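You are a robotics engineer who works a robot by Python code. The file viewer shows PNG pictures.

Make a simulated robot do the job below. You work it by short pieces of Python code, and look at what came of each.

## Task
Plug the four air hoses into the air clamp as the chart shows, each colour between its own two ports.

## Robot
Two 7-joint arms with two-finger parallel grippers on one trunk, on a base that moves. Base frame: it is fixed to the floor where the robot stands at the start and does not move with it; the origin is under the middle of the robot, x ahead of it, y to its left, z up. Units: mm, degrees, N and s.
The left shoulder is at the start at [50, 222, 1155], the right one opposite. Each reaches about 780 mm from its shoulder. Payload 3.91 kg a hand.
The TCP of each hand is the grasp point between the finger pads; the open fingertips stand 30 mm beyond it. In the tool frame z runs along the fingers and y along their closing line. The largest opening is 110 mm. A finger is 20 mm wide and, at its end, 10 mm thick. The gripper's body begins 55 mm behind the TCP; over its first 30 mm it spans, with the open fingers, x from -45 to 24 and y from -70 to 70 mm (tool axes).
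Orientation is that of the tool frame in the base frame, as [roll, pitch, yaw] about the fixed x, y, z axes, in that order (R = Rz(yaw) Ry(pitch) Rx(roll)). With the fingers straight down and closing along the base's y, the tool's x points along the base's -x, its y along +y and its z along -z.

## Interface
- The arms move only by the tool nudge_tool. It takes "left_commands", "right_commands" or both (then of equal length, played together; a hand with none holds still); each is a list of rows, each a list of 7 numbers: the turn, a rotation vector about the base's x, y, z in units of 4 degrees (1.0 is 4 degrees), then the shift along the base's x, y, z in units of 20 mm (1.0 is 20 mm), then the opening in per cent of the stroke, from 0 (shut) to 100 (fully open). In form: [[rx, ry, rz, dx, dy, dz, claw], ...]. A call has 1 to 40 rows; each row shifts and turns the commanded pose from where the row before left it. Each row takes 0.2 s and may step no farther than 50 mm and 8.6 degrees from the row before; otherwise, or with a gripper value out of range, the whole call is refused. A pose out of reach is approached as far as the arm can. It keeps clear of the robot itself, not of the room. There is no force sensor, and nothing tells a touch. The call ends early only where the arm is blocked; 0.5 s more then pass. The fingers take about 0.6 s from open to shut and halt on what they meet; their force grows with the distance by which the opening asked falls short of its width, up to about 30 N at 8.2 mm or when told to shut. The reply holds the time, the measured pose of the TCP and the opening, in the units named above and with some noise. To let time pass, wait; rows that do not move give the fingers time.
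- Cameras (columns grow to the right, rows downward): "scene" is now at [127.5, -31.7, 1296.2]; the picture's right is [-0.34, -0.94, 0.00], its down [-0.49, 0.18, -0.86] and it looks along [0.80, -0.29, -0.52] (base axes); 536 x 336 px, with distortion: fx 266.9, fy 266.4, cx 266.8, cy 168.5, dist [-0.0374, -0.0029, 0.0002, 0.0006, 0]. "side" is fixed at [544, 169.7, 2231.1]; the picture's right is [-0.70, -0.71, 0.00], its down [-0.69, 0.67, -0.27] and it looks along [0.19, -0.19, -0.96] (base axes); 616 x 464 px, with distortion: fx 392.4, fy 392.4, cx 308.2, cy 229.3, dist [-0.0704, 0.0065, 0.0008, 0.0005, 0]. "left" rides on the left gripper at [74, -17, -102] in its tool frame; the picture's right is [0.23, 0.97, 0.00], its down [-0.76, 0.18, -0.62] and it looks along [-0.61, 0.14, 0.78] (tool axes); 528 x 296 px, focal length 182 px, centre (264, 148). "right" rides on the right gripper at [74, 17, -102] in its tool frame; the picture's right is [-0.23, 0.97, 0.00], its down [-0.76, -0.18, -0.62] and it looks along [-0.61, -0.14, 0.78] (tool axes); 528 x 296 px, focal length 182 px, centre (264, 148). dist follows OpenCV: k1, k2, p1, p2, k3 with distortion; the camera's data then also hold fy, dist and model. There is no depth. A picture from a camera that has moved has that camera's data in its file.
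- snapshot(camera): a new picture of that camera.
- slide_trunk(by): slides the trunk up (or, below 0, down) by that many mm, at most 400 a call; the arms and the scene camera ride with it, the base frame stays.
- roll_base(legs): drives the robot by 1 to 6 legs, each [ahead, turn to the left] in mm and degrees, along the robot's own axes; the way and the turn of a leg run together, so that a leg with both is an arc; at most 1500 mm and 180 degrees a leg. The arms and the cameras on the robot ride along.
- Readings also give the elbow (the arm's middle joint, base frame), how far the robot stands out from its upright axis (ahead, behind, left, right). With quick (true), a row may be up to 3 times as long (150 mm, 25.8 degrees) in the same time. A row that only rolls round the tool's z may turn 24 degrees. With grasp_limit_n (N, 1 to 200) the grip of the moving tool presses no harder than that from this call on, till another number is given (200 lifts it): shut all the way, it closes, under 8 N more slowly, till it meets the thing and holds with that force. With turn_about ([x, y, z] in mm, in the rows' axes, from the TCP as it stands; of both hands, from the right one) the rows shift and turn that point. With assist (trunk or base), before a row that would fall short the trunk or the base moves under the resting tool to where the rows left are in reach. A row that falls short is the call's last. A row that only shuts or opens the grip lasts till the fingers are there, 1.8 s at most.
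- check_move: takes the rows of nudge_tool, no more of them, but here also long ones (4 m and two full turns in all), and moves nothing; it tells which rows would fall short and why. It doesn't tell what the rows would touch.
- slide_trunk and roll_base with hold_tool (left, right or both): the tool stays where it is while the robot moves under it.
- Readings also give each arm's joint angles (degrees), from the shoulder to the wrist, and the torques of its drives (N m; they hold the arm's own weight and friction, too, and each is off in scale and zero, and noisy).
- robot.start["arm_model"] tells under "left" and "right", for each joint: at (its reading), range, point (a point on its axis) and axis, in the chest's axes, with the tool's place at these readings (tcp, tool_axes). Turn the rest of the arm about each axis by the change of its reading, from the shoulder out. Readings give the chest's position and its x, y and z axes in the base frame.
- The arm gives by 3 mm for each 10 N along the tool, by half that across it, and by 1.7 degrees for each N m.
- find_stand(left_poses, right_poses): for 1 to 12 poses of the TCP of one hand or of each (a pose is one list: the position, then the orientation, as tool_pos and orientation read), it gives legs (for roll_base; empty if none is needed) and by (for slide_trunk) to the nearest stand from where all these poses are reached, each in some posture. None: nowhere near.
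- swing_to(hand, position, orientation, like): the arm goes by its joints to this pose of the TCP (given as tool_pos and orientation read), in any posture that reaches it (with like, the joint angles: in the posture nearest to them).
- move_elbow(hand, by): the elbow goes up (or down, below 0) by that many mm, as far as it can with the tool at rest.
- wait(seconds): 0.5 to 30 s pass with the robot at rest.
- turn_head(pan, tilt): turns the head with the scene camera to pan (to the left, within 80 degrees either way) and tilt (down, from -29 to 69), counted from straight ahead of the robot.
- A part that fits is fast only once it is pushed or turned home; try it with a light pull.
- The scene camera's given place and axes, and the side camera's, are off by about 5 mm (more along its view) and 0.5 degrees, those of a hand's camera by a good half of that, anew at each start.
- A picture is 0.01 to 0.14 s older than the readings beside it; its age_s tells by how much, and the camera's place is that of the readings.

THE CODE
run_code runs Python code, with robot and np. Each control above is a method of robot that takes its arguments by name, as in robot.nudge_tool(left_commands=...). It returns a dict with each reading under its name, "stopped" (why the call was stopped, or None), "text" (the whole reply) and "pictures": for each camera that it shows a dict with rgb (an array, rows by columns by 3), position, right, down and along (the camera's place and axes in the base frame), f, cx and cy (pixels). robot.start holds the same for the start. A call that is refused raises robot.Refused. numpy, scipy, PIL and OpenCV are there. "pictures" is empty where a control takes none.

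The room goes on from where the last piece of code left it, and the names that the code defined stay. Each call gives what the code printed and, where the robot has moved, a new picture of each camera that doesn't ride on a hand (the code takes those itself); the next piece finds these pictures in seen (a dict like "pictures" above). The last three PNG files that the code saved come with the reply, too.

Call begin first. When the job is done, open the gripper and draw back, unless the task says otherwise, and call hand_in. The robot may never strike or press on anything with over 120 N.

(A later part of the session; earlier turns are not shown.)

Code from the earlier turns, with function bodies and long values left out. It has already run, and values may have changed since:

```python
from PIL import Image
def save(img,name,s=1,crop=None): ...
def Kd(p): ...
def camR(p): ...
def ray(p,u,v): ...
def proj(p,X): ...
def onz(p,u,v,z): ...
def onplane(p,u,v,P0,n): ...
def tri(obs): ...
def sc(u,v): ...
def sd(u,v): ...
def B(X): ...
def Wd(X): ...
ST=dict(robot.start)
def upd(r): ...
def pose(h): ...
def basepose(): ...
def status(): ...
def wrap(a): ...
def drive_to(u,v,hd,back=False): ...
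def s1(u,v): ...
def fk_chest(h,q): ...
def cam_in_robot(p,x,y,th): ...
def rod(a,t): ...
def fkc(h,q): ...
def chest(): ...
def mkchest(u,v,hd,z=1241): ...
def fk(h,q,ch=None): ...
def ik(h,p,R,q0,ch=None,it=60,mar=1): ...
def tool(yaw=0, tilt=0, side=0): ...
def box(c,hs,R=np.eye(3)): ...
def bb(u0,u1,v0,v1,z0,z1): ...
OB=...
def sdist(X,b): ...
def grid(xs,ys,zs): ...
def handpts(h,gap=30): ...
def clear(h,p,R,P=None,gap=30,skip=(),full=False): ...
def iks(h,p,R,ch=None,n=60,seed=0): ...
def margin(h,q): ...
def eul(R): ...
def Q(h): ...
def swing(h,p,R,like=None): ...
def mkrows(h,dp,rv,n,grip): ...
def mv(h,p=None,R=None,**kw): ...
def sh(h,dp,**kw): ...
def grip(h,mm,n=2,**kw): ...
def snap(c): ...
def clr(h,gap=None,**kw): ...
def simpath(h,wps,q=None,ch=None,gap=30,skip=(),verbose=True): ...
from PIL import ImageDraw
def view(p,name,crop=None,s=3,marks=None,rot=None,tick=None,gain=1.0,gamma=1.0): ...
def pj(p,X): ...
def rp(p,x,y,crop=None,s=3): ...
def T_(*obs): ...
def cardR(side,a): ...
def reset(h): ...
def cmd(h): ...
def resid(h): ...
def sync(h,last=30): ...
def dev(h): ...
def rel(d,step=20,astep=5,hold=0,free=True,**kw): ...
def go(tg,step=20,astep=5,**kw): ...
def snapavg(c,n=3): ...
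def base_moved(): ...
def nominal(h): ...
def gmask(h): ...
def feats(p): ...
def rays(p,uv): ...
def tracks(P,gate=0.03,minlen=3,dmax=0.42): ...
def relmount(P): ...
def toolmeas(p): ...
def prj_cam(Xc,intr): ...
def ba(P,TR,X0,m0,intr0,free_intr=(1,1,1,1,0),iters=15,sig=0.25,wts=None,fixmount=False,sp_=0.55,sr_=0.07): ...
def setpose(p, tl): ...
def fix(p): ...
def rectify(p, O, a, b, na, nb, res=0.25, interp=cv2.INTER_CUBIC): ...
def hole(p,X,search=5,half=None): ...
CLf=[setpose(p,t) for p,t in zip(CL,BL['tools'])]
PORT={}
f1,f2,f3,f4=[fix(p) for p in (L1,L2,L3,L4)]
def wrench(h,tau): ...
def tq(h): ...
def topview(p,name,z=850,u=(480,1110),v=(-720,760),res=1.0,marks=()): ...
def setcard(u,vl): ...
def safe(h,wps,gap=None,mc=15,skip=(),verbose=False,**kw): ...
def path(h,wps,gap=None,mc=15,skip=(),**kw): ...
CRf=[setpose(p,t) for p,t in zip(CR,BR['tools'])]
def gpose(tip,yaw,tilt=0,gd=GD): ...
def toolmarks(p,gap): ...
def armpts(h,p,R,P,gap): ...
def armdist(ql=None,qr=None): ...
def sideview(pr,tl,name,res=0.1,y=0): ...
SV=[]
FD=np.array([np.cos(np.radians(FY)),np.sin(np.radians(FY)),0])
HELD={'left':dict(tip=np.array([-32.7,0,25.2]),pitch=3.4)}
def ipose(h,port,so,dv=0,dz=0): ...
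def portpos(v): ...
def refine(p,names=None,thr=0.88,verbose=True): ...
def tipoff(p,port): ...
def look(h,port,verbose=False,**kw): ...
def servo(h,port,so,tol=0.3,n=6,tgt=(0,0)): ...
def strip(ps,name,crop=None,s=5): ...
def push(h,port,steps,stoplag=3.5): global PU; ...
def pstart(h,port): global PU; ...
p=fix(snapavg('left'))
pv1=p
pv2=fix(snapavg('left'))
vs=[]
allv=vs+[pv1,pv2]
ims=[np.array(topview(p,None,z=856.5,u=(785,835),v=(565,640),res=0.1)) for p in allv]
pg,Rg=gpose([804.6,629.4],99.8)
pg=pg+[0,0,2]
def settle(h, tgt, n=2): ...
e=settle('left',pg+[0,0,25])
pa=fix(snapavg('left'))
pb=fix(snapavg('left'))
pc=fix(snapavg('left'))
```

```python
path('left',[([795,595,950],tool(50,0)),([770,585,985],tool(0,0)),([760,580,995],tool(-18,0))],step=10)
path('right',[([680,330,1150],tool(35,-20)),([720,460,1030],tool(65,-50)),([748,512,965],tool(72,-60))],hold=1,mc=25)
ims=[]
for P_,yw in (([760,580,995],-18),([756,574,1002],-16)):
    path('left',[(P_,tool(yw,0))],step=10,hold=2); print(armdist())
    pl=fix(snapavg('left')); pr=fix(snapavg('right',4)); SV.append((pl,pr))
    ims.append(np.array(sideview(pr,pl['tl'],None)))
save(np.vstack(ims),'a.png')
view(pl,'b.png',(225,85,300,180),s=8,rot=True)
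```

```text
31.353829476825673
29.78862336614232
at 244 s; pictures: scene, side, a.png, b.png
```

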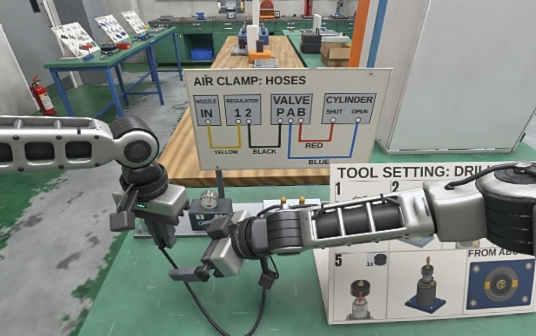

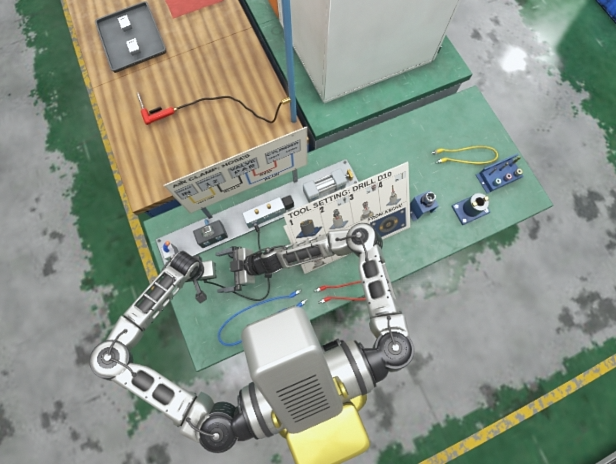

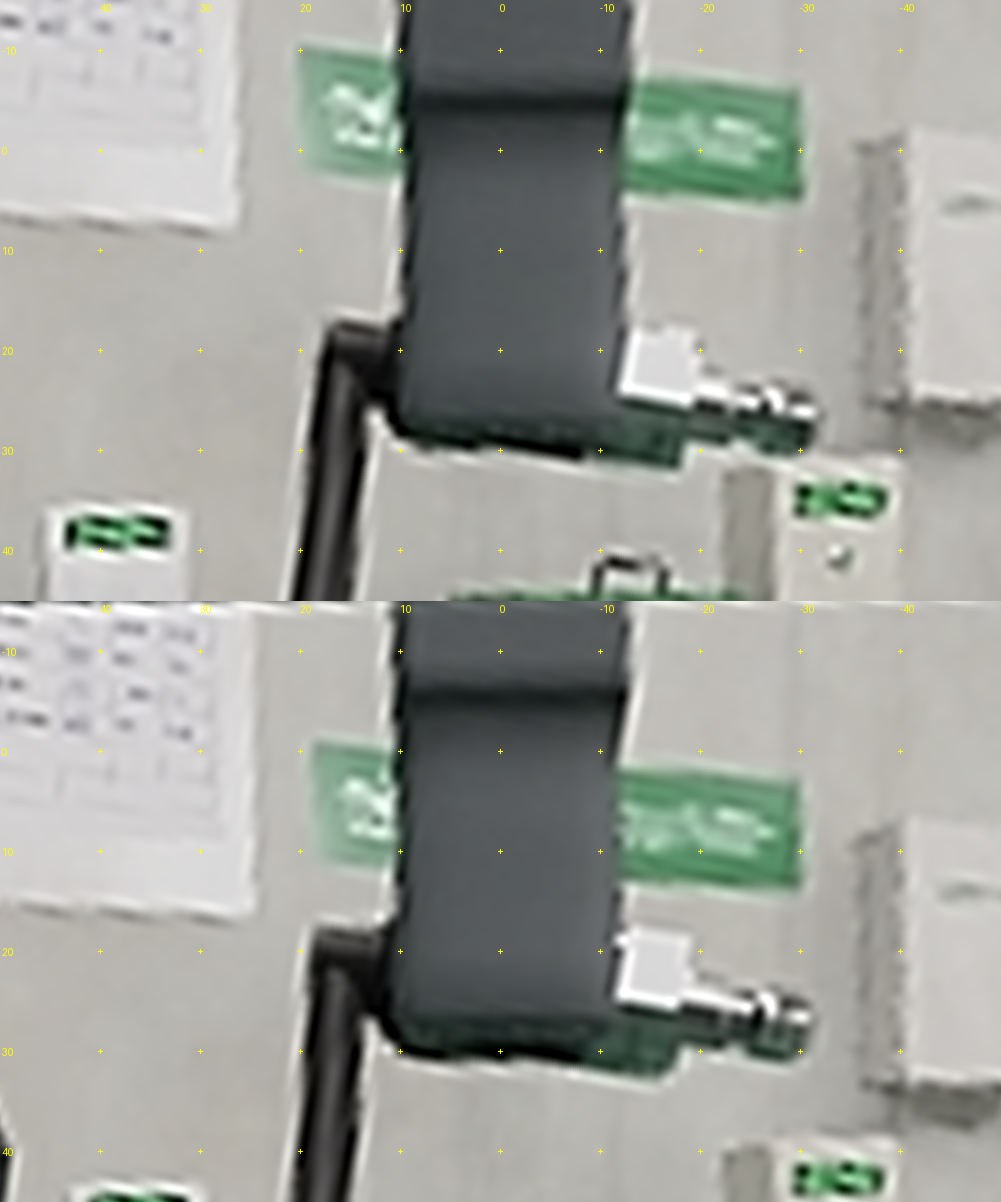

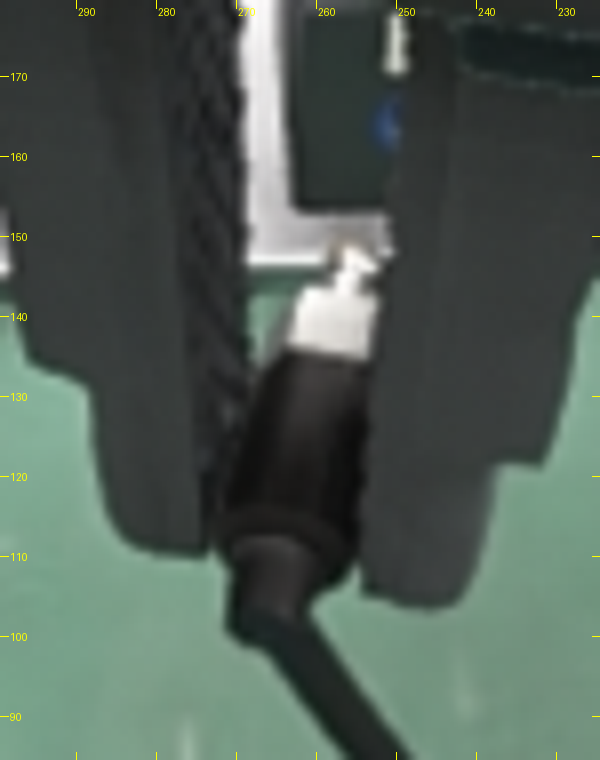

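```python
HELD['left']=dict(tip=np.array([-30.8,0,27.5]),pitch=7.9)
path('right',[([720,450,1030],tool(65,-50)),([680,330,1150],tool(35,-20)),([620,150,1250],tool(0,0))],mc=25)
path('left',[([780,540,960],tool(0,-7.9)),ipose('left','2',35,0,12),ipose('left','2',12)],step=10,mc=10,hold=1)
FULL=set(['P'])
def look(h,port,verbose=False,**kw):
    p=refine(fix(snapavg(h,2)),names=[k for k in PORT if k not in FULL and k!=port],verbose=verbose,**kw); o,a=tipoff(p,port); return p,o,a
look('left','2',True)
p=servo('left','2',8); p=servo('left','2',3); look('left','2',True)
view(p,'a.png',(225,95,300,185),s=10,rot=True,marks=[pj(p,PORT['2']),pj(p,p['tl'][0]+p['tl'][1]@HELD['left']['tip'])])
view(p,'b.png',rot=True,s=2); print(Q('left'))
```

```text
[780 540 960] (True, 31.708173019272138, (64.0, 'finger', 'nut'), array([  95.6 ,   34.11, -115.29,   95.53,   85.04,  -63.94,   64.38]))
[812.43 494.6  926.91] (True, 31.945065995657046, (20.8, 'finger', 'nut'), array([  89.73,   22.65, -114.24,   80.71,   86.26,  -62.07,   62.23]))
[835.43 494.68 914.91] (True, 33.44204931939822, (8.8, 'finger', 'nut'), array([  87.24,   19.66, -113.56,   72.2 ,   88.02,  -61.4 ,   56.76]))
Traceback (most recent call last):
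  File "code51", line 4, in <module>
    path('left',[([780,540,960],tool(0,-7.9)),ipose('left','2',35,0,12),ipose('left','2',12)],step=10,mc=10,hold=1)
    ~~~~^^^^^^^^^^^^^^^^^^^^^^^^^^^^^^^^^^^^^^^^^^^^^^^^^^^^^^^^^^^^^^^^^^^^^^^^^^^^^^^^^^^^^^^^^^^^^^^^^^^^^^^^^^^
  File "code30", line 16, in path
    for w in safe(h,wps,gap,mc,skip): mv(h,*w,**kw)
             ~~~~^^^^^^^^^^^^^^^^^^^
  File "code30", line 13, in safe
    raise RuntimeError('path not safe')
RuntimeError: path not safe
at 250 s; pictures: scene, side
```

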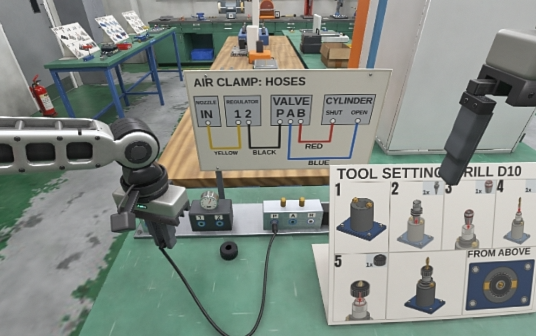

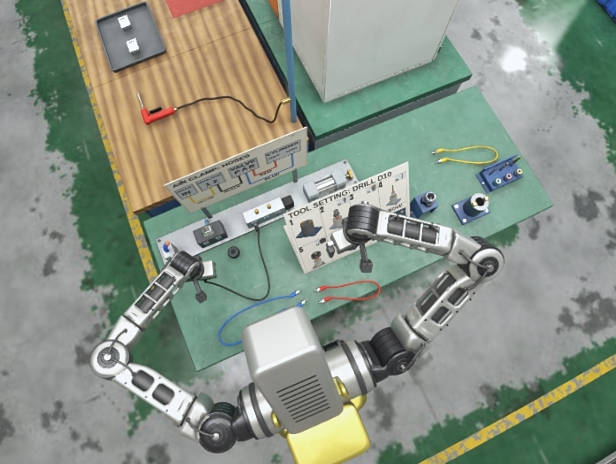

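```python
print(T_(rp(f2,1157,680),rp(f3,898,630),rp(f1,1039,727)))
ims=[np.array(topview(p,None,z=872,u=(795,855),v=(440,500),res=0.15)) for p in (f2,f3,CRf[3],CLf[2])]
save(np.hstack(ims),'a.png')
```

```text
(array([823.06, 469.89, 874.05]), array([0.29, 0.25, 0.3 ]))
at 250 s; pictures: a.png
```

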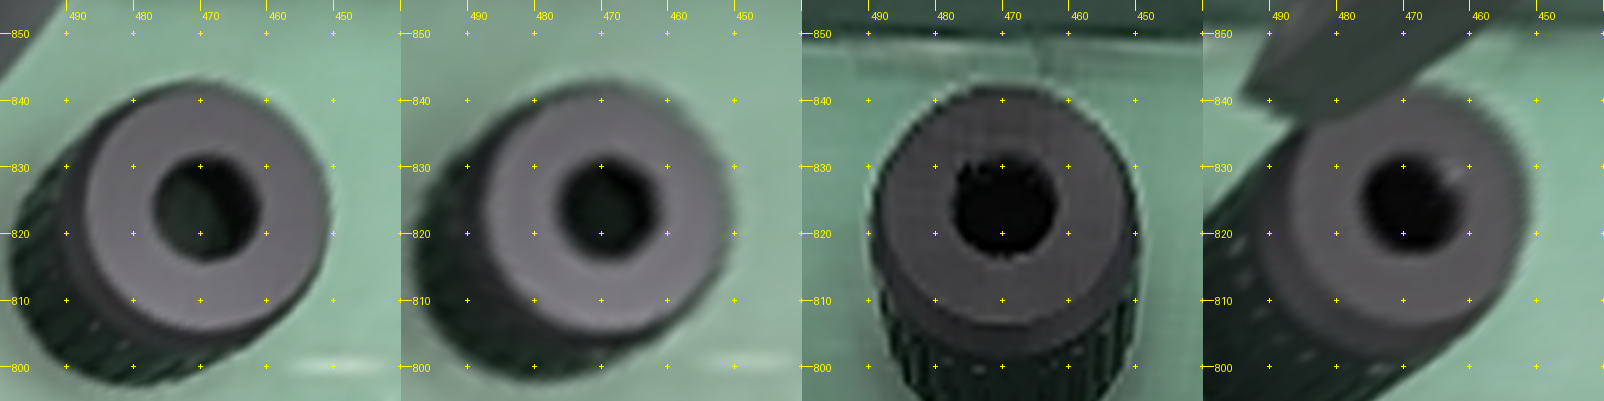

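```python
OB['nut']=bb(802,844,449,491,850,874)
path('left',[([800,545,965],tool(0,-7.9)),ipose('left','2',18,15,30),ipose('left','2',12,8,0),ipose('left','2',12)],step=8,mc=7,hold=1)
FULL=set(['P'])
def look(h,port,verbose=False,**kw):
    p=refine(fix(snapavg(h,2)),names=[k for k in PORT if k not in FULL and k!=port],verbose=verbose,**kw); o,a=tipoff(p,port); return p,o,a
look('left','2',True)
p=servo('left','2',8); p=servo('left','2',3); look('left','2',True)
view(p,'a.png',(225,95,300,185),s=10,rot=True,marks=[pj(p,PORT['2']),pj(p,p['tl'][0]+p['tl'][1]@HELD['left']['tip'])])
view(p,'b.png',rot=True,s=2); print(Q('left'))
```

```text
holes [('IN', 0.95), ('A', 0.96)] corr [-0.14 -0.64 -0.6  -0.07  0.01 -0.01] res px [-0.03 -0.06 -0.01  0.01]
off [-11.72  -0.94  -0.78] ang [0.03 0.3 ]
off [-8.69 -0.39 -0.54] ang [0.09 0.25]
off [-8.54  0.12 -0.03] ang [0.02 0.34]
off [-8.54  0.12 -0.02] ang [0.02 0.34]
off [-3.26  0.26 -0.08] ang [0.12 0.31]
holes [('IN', 0.94), ('A', 0.95)] corr [ 0.59 -0.03 -0.52 -0.06  0.    0.04] res px [-0.03 -0.05  0.01  0.04]
[  85.8   18.8 -111.8   68.8   87.6  -62.2   54.6]
at 258 s; pictures: scene, side, a.png, b.png
```

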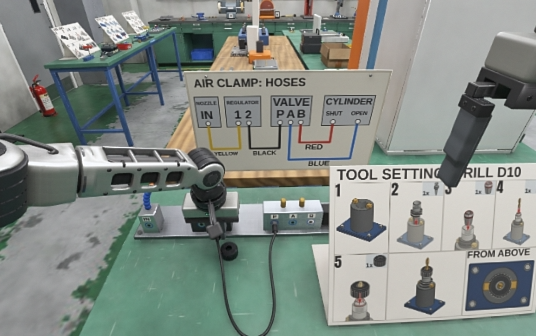

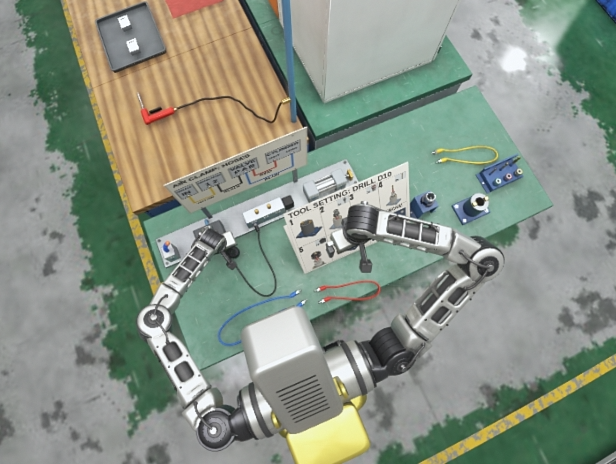

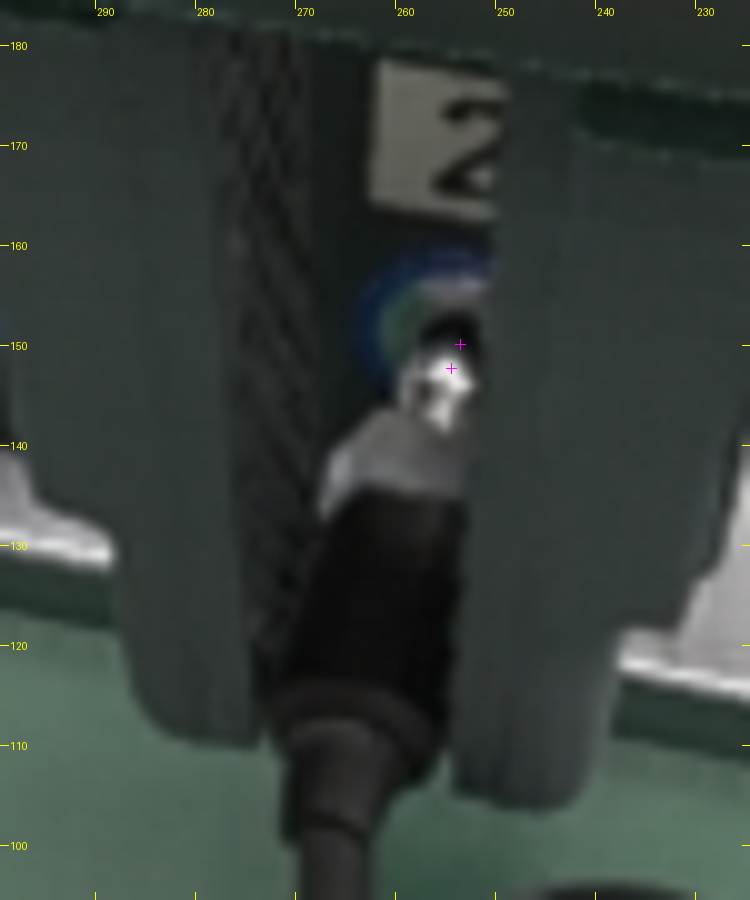

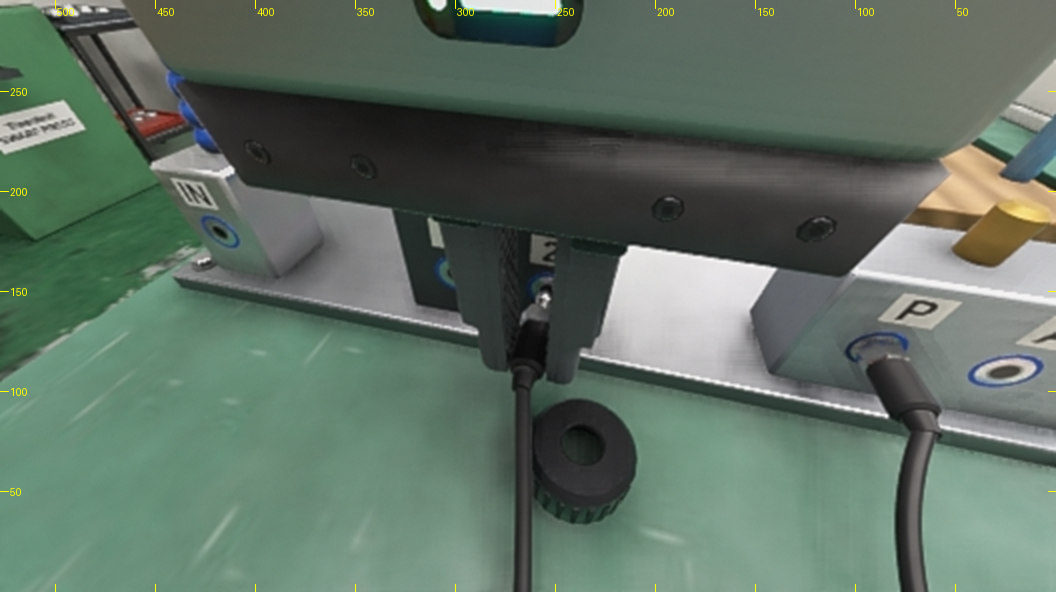

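```python
X,e=T_(rp(CRf[8],571,674),rp(f3,756,484),rp(f1,990,521),rp(fix(SV[0][1]),0,0)) if False else T_(rp(CRf[8],571,674),rp(f3,756,484),rp(f1,990,521)); print(X,e)
ims=[rectify(p,X,[0,-1,0],[0,0,-1],30,30,0.15) for p in (CRf[8],CRf[3],CLf[2],CLf[4],SV[0][1])]
save(np.hstack(ims),'a.png')
tp,tR=ipose('left','2',-12.7); print(tp,tp+tR@[-45,0,-55],tp+tR@[-24,0,-55])
```

```text
[898.23 516.84 947.1 ] [0.77 0.4  1.14]
[860.13 494.77 914.91] [897.14 494.91 975.57] [876.34 494.83 972.68]
at 258 s; pictures: none, as the robot has not moved
```

```python
ims=[rectify(p,X,[0,-1,0],[0,0,-1],30,30,0.15) for p in (CRf[8],CRf[3],CLf[2],CLf[4])]
save(np.hstack(ims),'g.png')
```

```text
at 258 s; pictures: g.png
```

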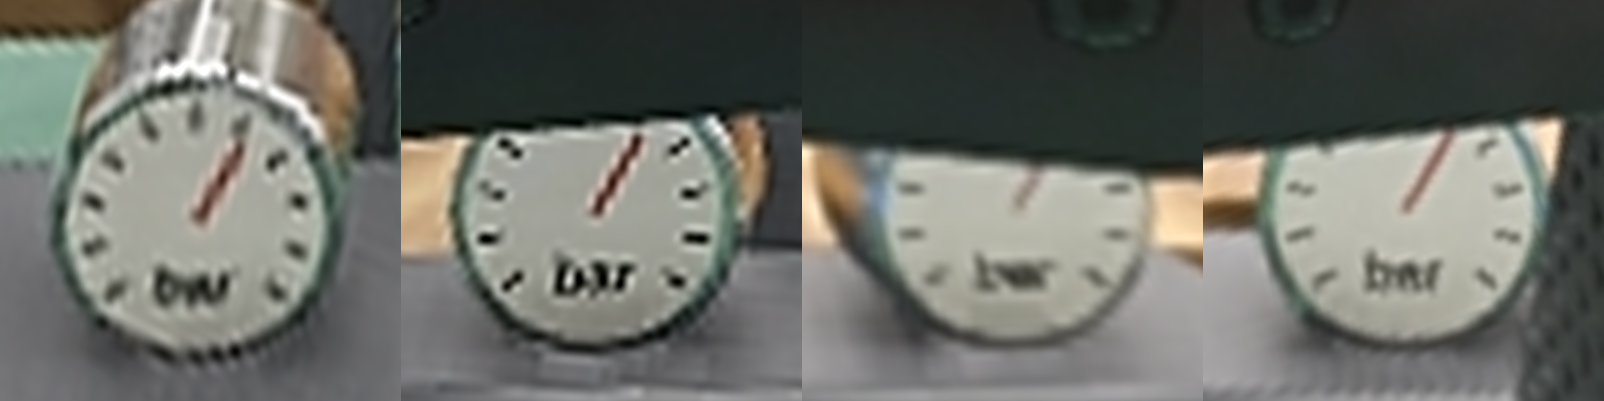

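```python
OB['gauge']=bb(896,925,495,539,924,967)
def seat(h,port,maxlag=9):
    out=[pstart(h,port)]
    out+=push(h,port,[2,2,2],stoplag=3)
    if abs(PU['c']-tipoff(out[-1],port)[0][0])>3: print('early block'); return out
    for i in range(16):
        out+=push(h,port,[1.5],stoplag=99); d=tipoff(out[-1],port)[0][0]
        if d>11.3 or PU['c']-d>maxlag or (d<3 and PU['c']-d>4): break
    return out
ps=seat('left','2'); strip(ps[-12:],'a.png')
```

```text
cmd -1.3 off [-1.13  1.21 -0.25] lag -0.1 ang [0.05 0.27] F [ 2.29 -0.75 -0.65] gap 13.2
cmd 0.7 off [ 0.8   1.25 -0.94] lag -0.1 ang [0.02 0.25] F [-0.09 -0.23  0.46] gap 13.2
cmd 2.7 off [ 1.89  0.11 -0.47] lag 0.8 ang [-0.11  0.17] F [ 5.25  1.29 -1.03] gap 13.2
cmd 4.2 off [ 3.24 -0.19 -0.54] lag 1.0 ang [-0.12  0.  ] F [ 6.27  0.47 -0.84] gap 13.2
cmd 5.7 off [ 4.09 -0.25 -0.51] lag 1.6 ang [-0.26 -0.15] F [ 6.07  1.58 -0.34] gap 13.2
cmd 7.2 off [ 6.08 -0.15 -0.5 ] lag 1.2 ang [-0.21 -0.08] F [1.35 2.21 0.99] gap 13.2
cmd 8.7 off [ 6.71 -0.22 -0.49] lag 2.0 ang [-0.21 -0.15] F [ 6.87  0.64 -0.55] gap 13.2
cmd 10.2 off [ 7.31 -0.17 -0.48] lag 2.9 ang [-0.17 -0.17] F [ 9.51 -0.09 -3.59] gap 13.2
cmd 11.7 off [ 7.86 -0.14 -0.52] lag 3.9 ang [-0.18 -0.38] F [12.25 -0.48 -3.99] gap 13.2
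cmd 13.2 off [ 7.99 -0.11 -0.55] lag 5.2 ang [-0.21 -0.5 ] F [12.71 -0.45 -2.19] gap 13.2
cmd 14.7 off [ 8.61 -0.2  -0.49] lag 6.1 ang [-0.09 -0.64] F [13.69 -1.29 -2.02] gap 13.2
cmd 16.2 off [ 9.   -0.18 -0.59] lag 7.2 ang [-0.13 -0.63] F [11.08  1.35 -2.25] gap 13.2
cmd 17.7 off [11.14 -0.22 -0.47] lag 6.6 ang [-0.19 -0.7 ] F [12.2  -0.42 -1.55] gap 13.2
cmd 19.2 off [13.33 -0.09 -0.77] lag 5.9 ang [-0.26 -0.72] F [15.58 -0.99 -2.89] gap 13.2
at 265 s; pictures: scene, side, a.png
```

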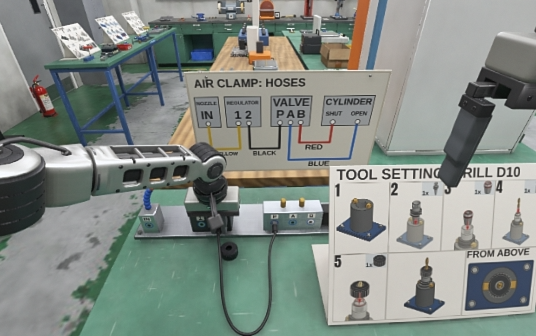

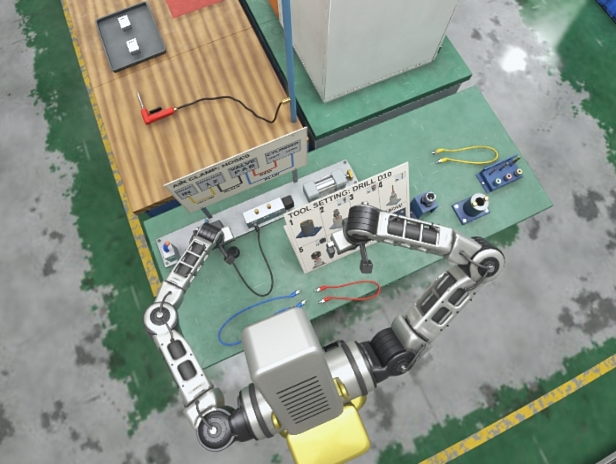

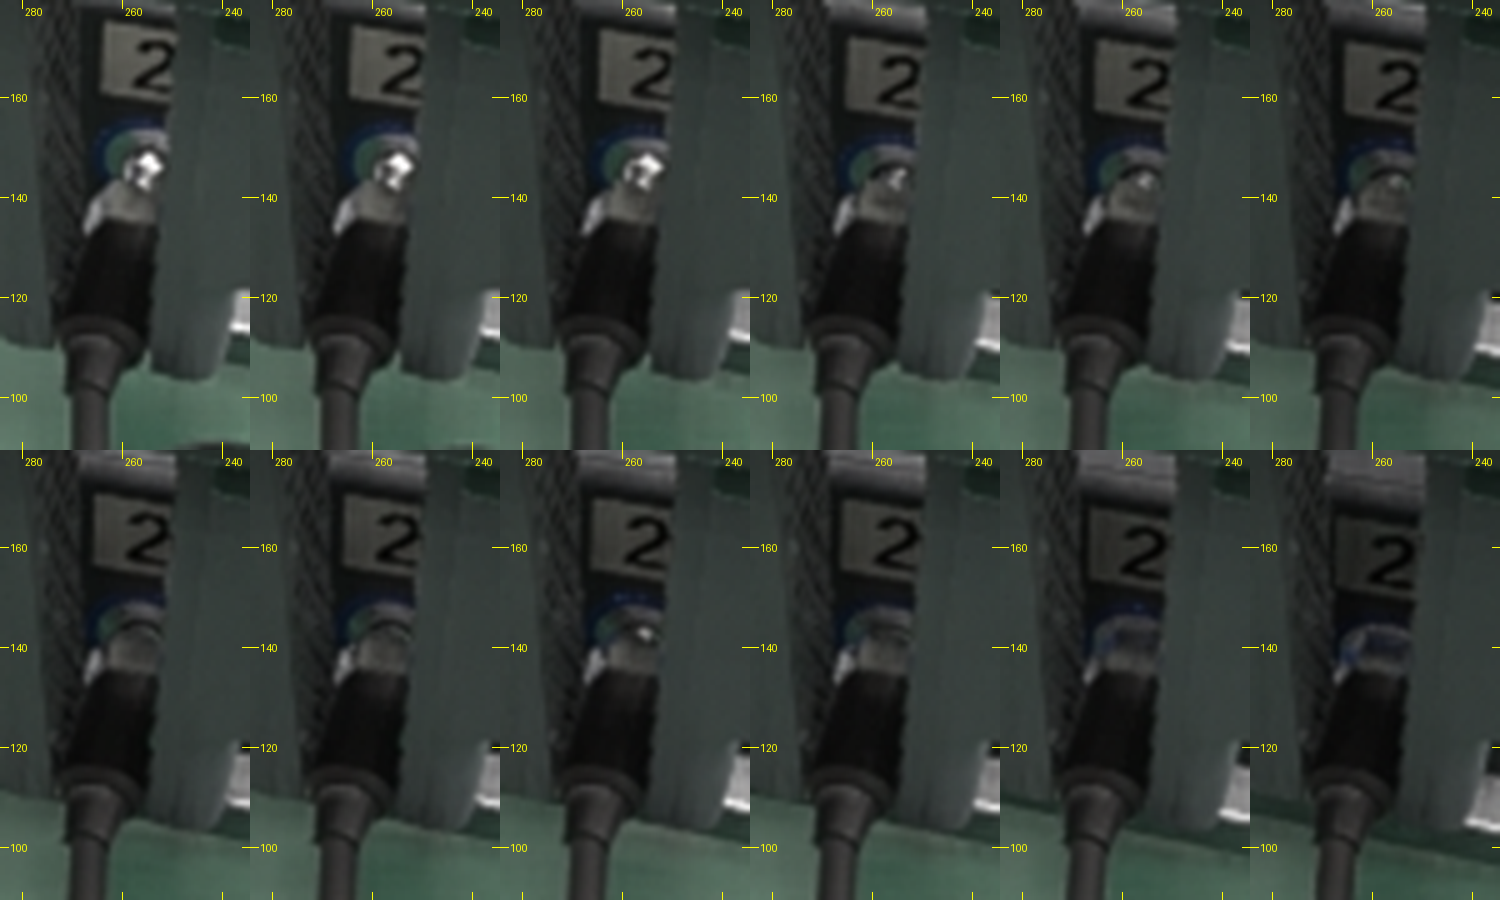

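```python
ps=ps[-1:]+push('left','2',[1.2,1.2,1.0],stoplag=8.6); strip(ps,'a.png',s=8)
```

```text
cmd 20.4 off [13.39 -0.08 -0.76] lag 7.0 ang [-0.18 -0.73] F [17.82 -2.85 -4.86] gap 13.2
cmd 21.6 off [13.47 -0.01 -0.79] lag 8.2 ang [-0.19 -0.83] F [13.37 -0.4  -2.77] gap 13.2
cmd 22.6 off [13.56 -0.01 -0.89] lag 9.1 ang [-0.14 -0.94] F [17.53 -0.83 -3.87] gap 13.2
at 267 s; pictures: scene, side, a.png
```

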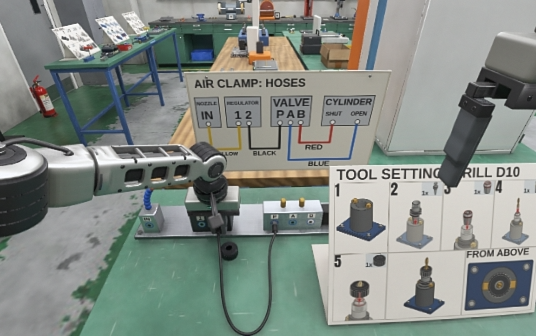

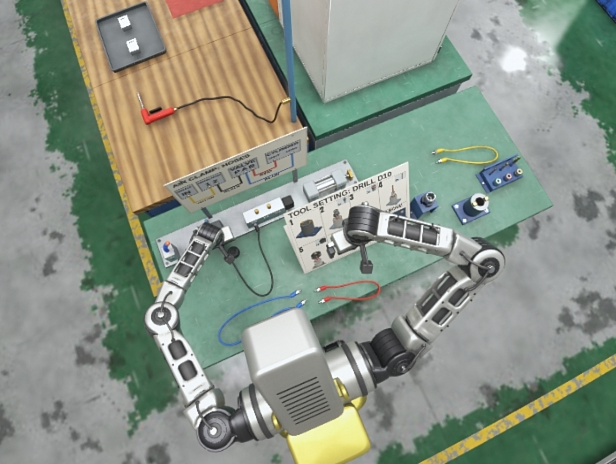

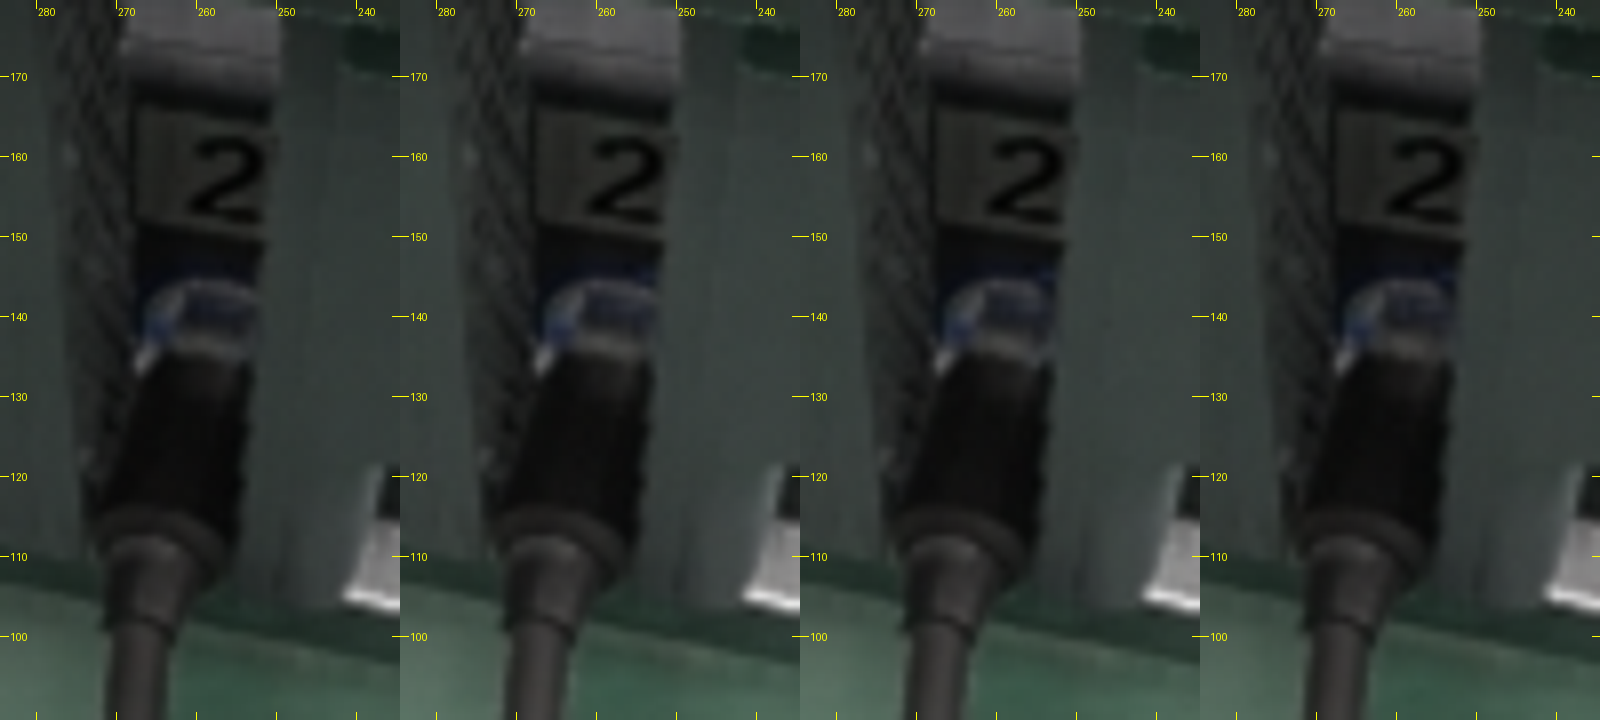

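```python
ps=push('left','2',[-4.5,-4.5,-2.5,-2.5],stoplag=9)
push('left','2',[5],stoplag=9)
FULL.add('2')
grip('left',30,n=3)
sh('left',[-8,0,14],step=4,free=False); sh('left',[-25,0,35],step=8)
grip('left',110)
vv=[]
for w in (([800,470,960],tool(0,-10)),([810,400,960],tool(0,-5))):
    path('left',[w],hold=1); p=refine(fix(snapavg('left')),names=['IN','1','A','B']); vv.append(p)
def plugtop(p,port,res=0.1):
    im=Image.fromarray(rectify(p,PORT[port]-22*FD,[0,-1,0],-FD,15,32,res)); d=ImageDraw.Draw(im)
    for a in range(0,55,10): y=(a+10)/res; d.line([0,y,25,y],fill=(255,255,0)); d.line([im.width-25,y,im.width,y],fill=(255,255,0)); d.text((2,y),port+' %d'%a,fill=(255,255,0))
    return np.array(im)
save(np.hstack([plugtop(vv[0],'2'),plugtop(vv[0],'P'),plugtop(vv[1],'2'),plugtop(vv[1],'P')]),'a.png')
view(vv[1],'b.png',rot=True)
```

```text
cmd 18.1 off [13.41 -0.11 -0.74] lag 4.7 ang [-0.24 -0.74] F [4.37 2.79 0.91] gap 13.2
cmd 13.6 off [13.31 -0.09 -0.47] lag 0.3 ang [-0.26  0.04] F [-4.2   4.28  2.54] gap 13.2
cmd 11.1 off [13.56  0.04 -0.62] lag -2.4 ang [-0.25  0.4 ] F [-2.5   3.26  1.44] gap 13.2
cmd 8.6 off [13.43  0.04 -0.41] lag -4.8 ang [-0.12  0.81] F [-14.84   4.89   4.96] gap 13.2
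cmd 13.6 off [13.24 -0.05 -0.37] lag 0.4 ang [-0.26  0.06] F [0.89 2.94 1.43] gap 13.2
holes [('IN', 0.96), ('1', 0.98), ('A', 0.94), ('B', 0.97)] corr [ 0.53 -0.33 -0.52 -0.    0.    0.04] res px [ 0.   -0.01 -0.06 -0.04 -0.1   0.    0.11  0.02]
holes [('IN', 0.93)] corr [ 0.49 -0.41 -0.27 -0.04 -0.   -0.06] res px [-0.06  0.01]
at 278 s; pictures: scene, side, a.png, b.png
```

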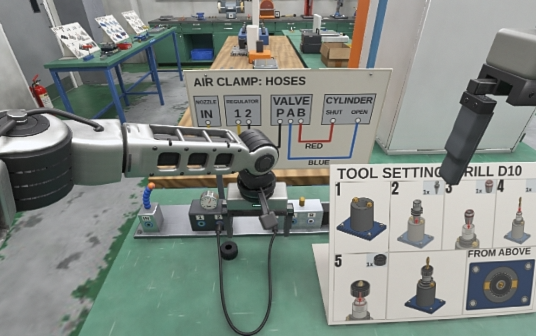

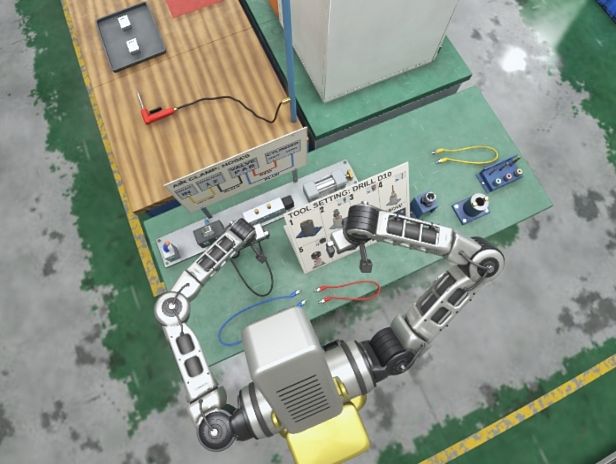

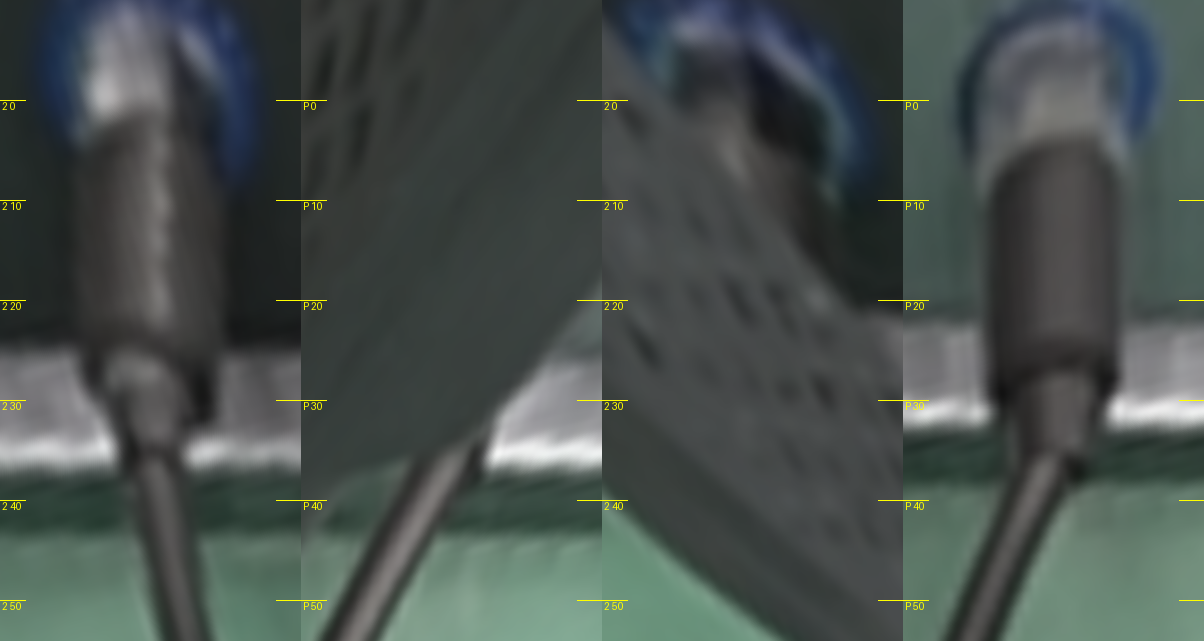

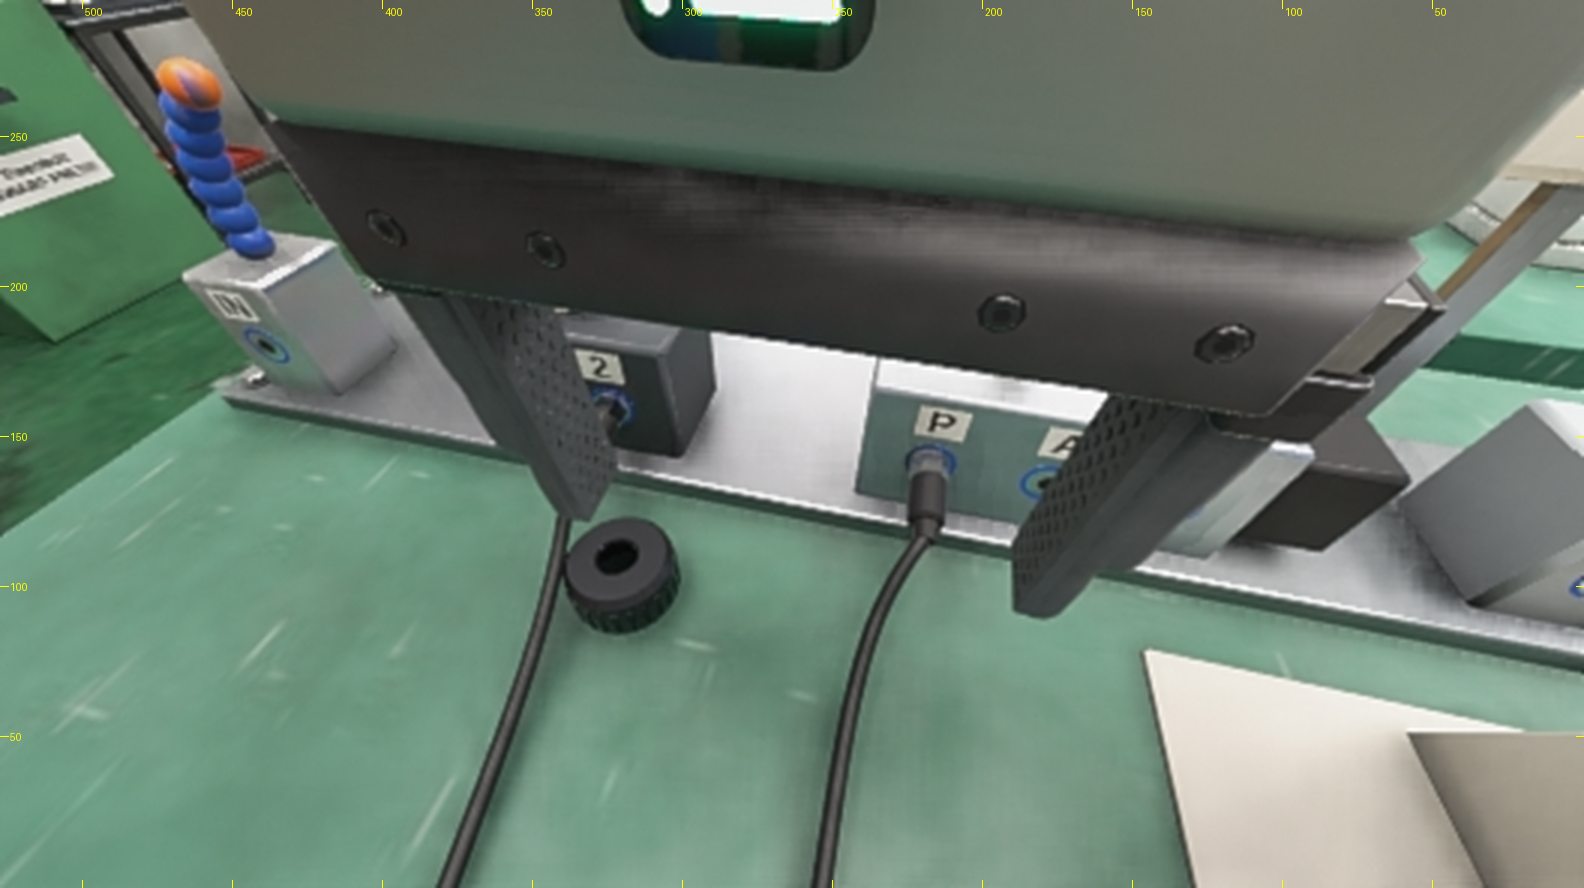

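```python
HELD['left']=dict(tip=np.array([-31,0,27.5]),pitch=10)
grip('left',32)
path('left',[ipose('left','P',-5,0,45),ipose('left','P',-12.7,0,15)],step=10,mc=7,hold=1)
p,o,a=look('left','P',True); print(o)
sh('left',np.array([12.7,0,0])-o,step=4,hold=1,free=False)
p=servo('left','P',-12.7,tol=0.4); print(Q('left'))
print(grip('left',0,n=5))
ps=[pstart('left','P')]; print(PU['c'])
ps+=push('left','P',[2,2,2,1.2,1.2,1],stoplag=8.6); strip(ps,'a.png')
```

```text
holes [('1', 0.97), ('A', 0.97), ('B', 0.92)] corr [ 0.17  0.32 -1.48 -0.06  0.01  0.02] res px [-0.04 -0.05  0.06 -0.16 -0.    0.15]
[11.11 -0.05 13.37]
off [13.6  -0.09  0.84] ang [-0.15  0.02]
off [13.62  0.15 -0.77] ang [-0.18 -0.01]
off [13.04  0.12  0.41] ang [-0.18  0.05]
off [12.78 -0.36 -0.27] ang [-0.21  0.03]
[  81.    -6.7 -108.2   41.5   88.7  -65.6   53. ]
13.7
12.535195919658555
cmd 14.5 off [12.68 -0.31 -0.49] lag 1.9 ang [-0.09 -0.15] F [ 4.44 -3.04 -1.32] gap 13.7
cmd 16.5 off [12.66 -0.25 -0.47] lag 3.9 ang [-0.11 -0.51] F [ 8.61 -3.09 -2.11] gap 13.7
cmd 18.5 off [12.68 -0.25 -0.51] lag 5.9 ang [-0.1  -0.69] F [1.59 1.26 0.42] gap 13.7
cmd 19.7 off [13.45 -0.23 -0.52] lag 6.3 ang [-0.04 -0.67] F [12.43 -4.27 -4.19] gap 13.6
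cmd 20.9 off [13.42 -0.21 -0.56] lag 7.5 ang [-0.07 -0.87] F [12.15 -3.12 -3.82] gap 13.6
cmd 21.9 off [13.49 -0.21 -0.67] lag 8.4 ang [-0.1  -0.99] F [10.54 -1.86 -2.99] gap 13.6
at 289 s; pictures: scene, side, a.png
```

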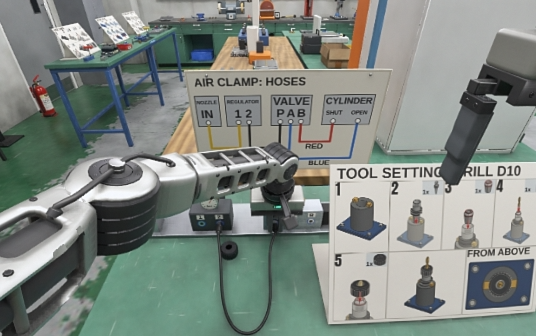

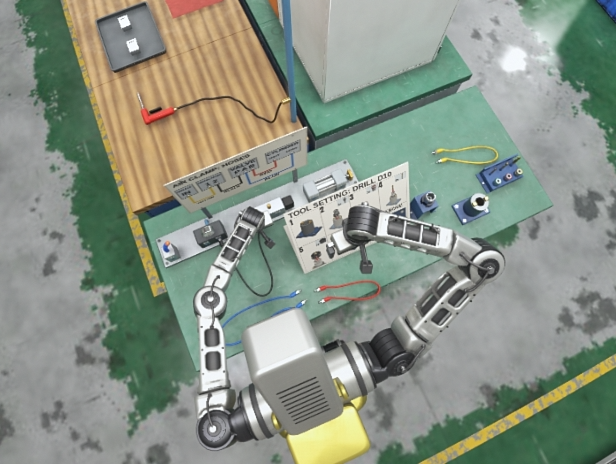

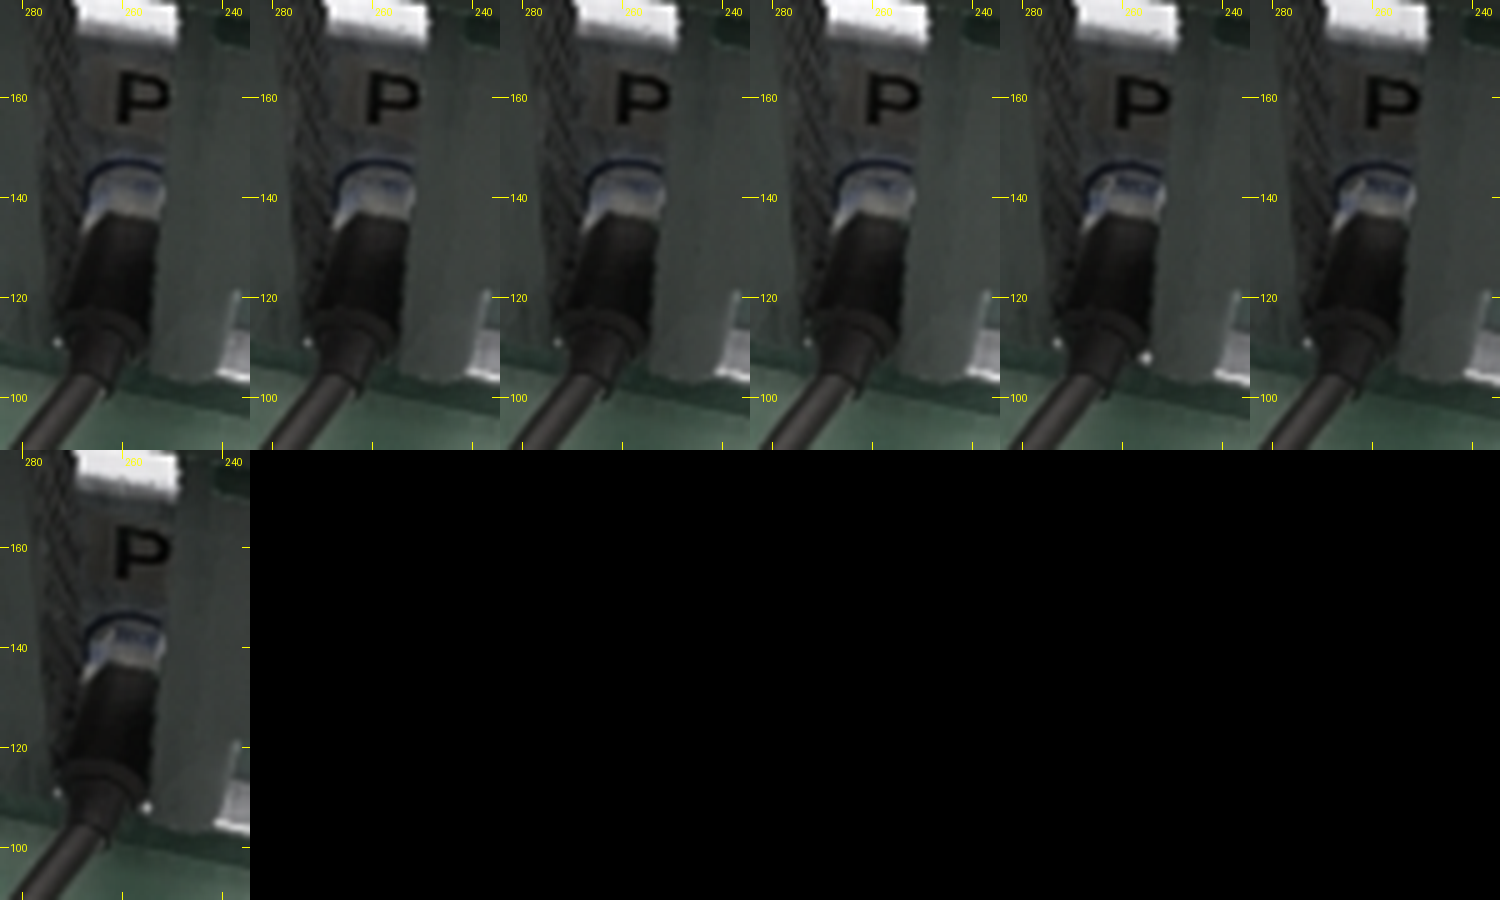

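```python
def finish(h,port):
    p,o,a=look(h,port); lag=PU['c']-o[0]
    push(h,port,[-lag/2,-lag/2,-2.4,-2.2],stoplag=12)
    p,o,a=look(h,port); push(h,port,[o[0]-PU['c']],stoplag=12)
    FULL.add(port); grip(h,28,n=3)
    sh(h,[-6,0,14],step=4,free=False); sh(h,[-20,0,35],step=8)
finish('left','P')
path('left',[([780,450,1060],tool(0,-5)),([660,640,1200],tool(0,0)),([640,640,1250],tool(0,0))])
grip('left',110)
upd(robot.roll_base(legs=[[-200,0]])); base_moved()
r=drive_to(100,150,0); base_moved()
upd(robot.roll_base(legs=[[60,0]])); base_moved()
upd(robot.turn_head(pan=0,tilt=50)); status()
```

```text
cmd 17.7 off [13.39 -0.06 -0.54] lag 4.3 ang [-0.2  -0.57] F [10.92 -4.33 -3.6 ] gap 13.6
cmd 13.5 off [13.53 -0.13 -0.6 ] lag -0.0 ang [-0.2  -0.02] F [-6.46  4.28  2.22] gap 13.6
cmd 11.1 off [13.4  -0.06 -0.44] lag -2.3 ang [-0.29  0.4 ] F [-12.82   5.74   2.41] gap 13.6
cmd 8.9 off [13.41 -0.09 -0.46] lag -4.5 ang [-0.29  0.69] F [-15.07   6.13   2.52] gap 13.7
cmd 13.4 off [13.33 -0.06 -0.49] lag 0.1 ang [-0.26  0.12] F [ 5.99 -3.52 -2.53] gap 13.6
[[0.0, -85.95052118812652], [251.49534186055607, 0.0], [0.0, 87.45052118812652]]
t 318.0 base [165.49 147.94   1.1 ] chest [ 159.44  150.51 1240.1 ] trunk [-482.0, 0.0] out [387.0, 293.0, 534.0, 533.0]
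left [ 495.73  406.79 1248.7 ] x [-0.999, -0.038, 0.0] z [0.0, -0.002, -1.0] gap 109.8 elb [ 333.12  624.01 1343.8 ] q [128.4, 60.2, -94.8, 113.9, 119.8, -107.7, 59.0]
right [ 495.77  -85.36 1251.1 ] x [-0.999, -0.044, -0.002] z [0.002, -0.002, -1.0] gap 110.2 elb [ 331.3  -311.67 1365.7 ] q [140.5, 58.2, -108.3, 115.5, 123.9, -101.9, 55.0]
at 318 s; pictures: scene, side
```

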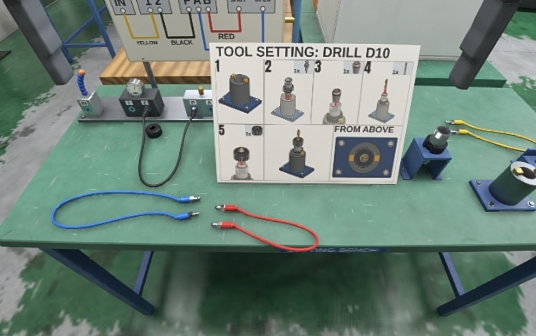

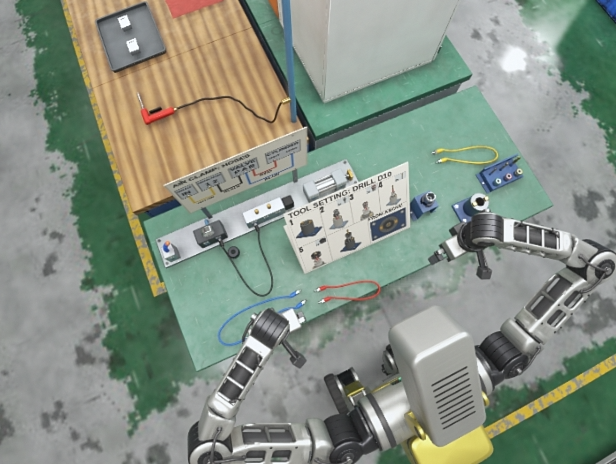

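```python
def tri2(obs,z=856.5):
    X,e=tri([(p,*pj(p,[u,v,z])[0]) for p,u,v in obs]); return B(X),e
path('left',[([540,330,1100],tool(0,0)),([545,280,960],tool(0,-5))],hold=1); va=fix(snapavg('left'))
path('left',[([545,260,960],tool(45,-5)),([545,250,950],tool(88,-8))],hold=1); vb=fix(snapavg('left')); sync('left')
ims=[np.array(topview(p,None,z=856.5,u=(520,625),v=(200,350),res=0.19)) for p in (va,vb)]
save(np.hstack(ims),'a.png'); view(vb,'b.png',rot=True); status()
```

```text
t 327.4 base [165.49 147.94   1.1 ] chest [ 159.54  151.08 1242.8 ] trunk [-482.0, 0.0] out [456.0, 293.0, 397.0, 533.0]
left [543.22 249.63 951.4 ] x [-0.029, -0.99, -0.141] z [0.002, 0.141, -0.99] gap 109.8 elb [ 479.17  491.17 1227.5 ] q [88.3, 25.7, -108.1, 106.1, 81.6, -80.2, 169.5]
right [ 495.71  -85.49 1251.  ] x [-0.999, -0.044, -0.002] z [0.002, -0.002, -1.0] gap 110.2 elb [ 333.03 -311.46 1371.3 ] q [140.3, 58.4, -108.4, 115.9, 123.7, -101.5, 55.1]
at 327 s; pictures: scene, side, a.png, b.png
```

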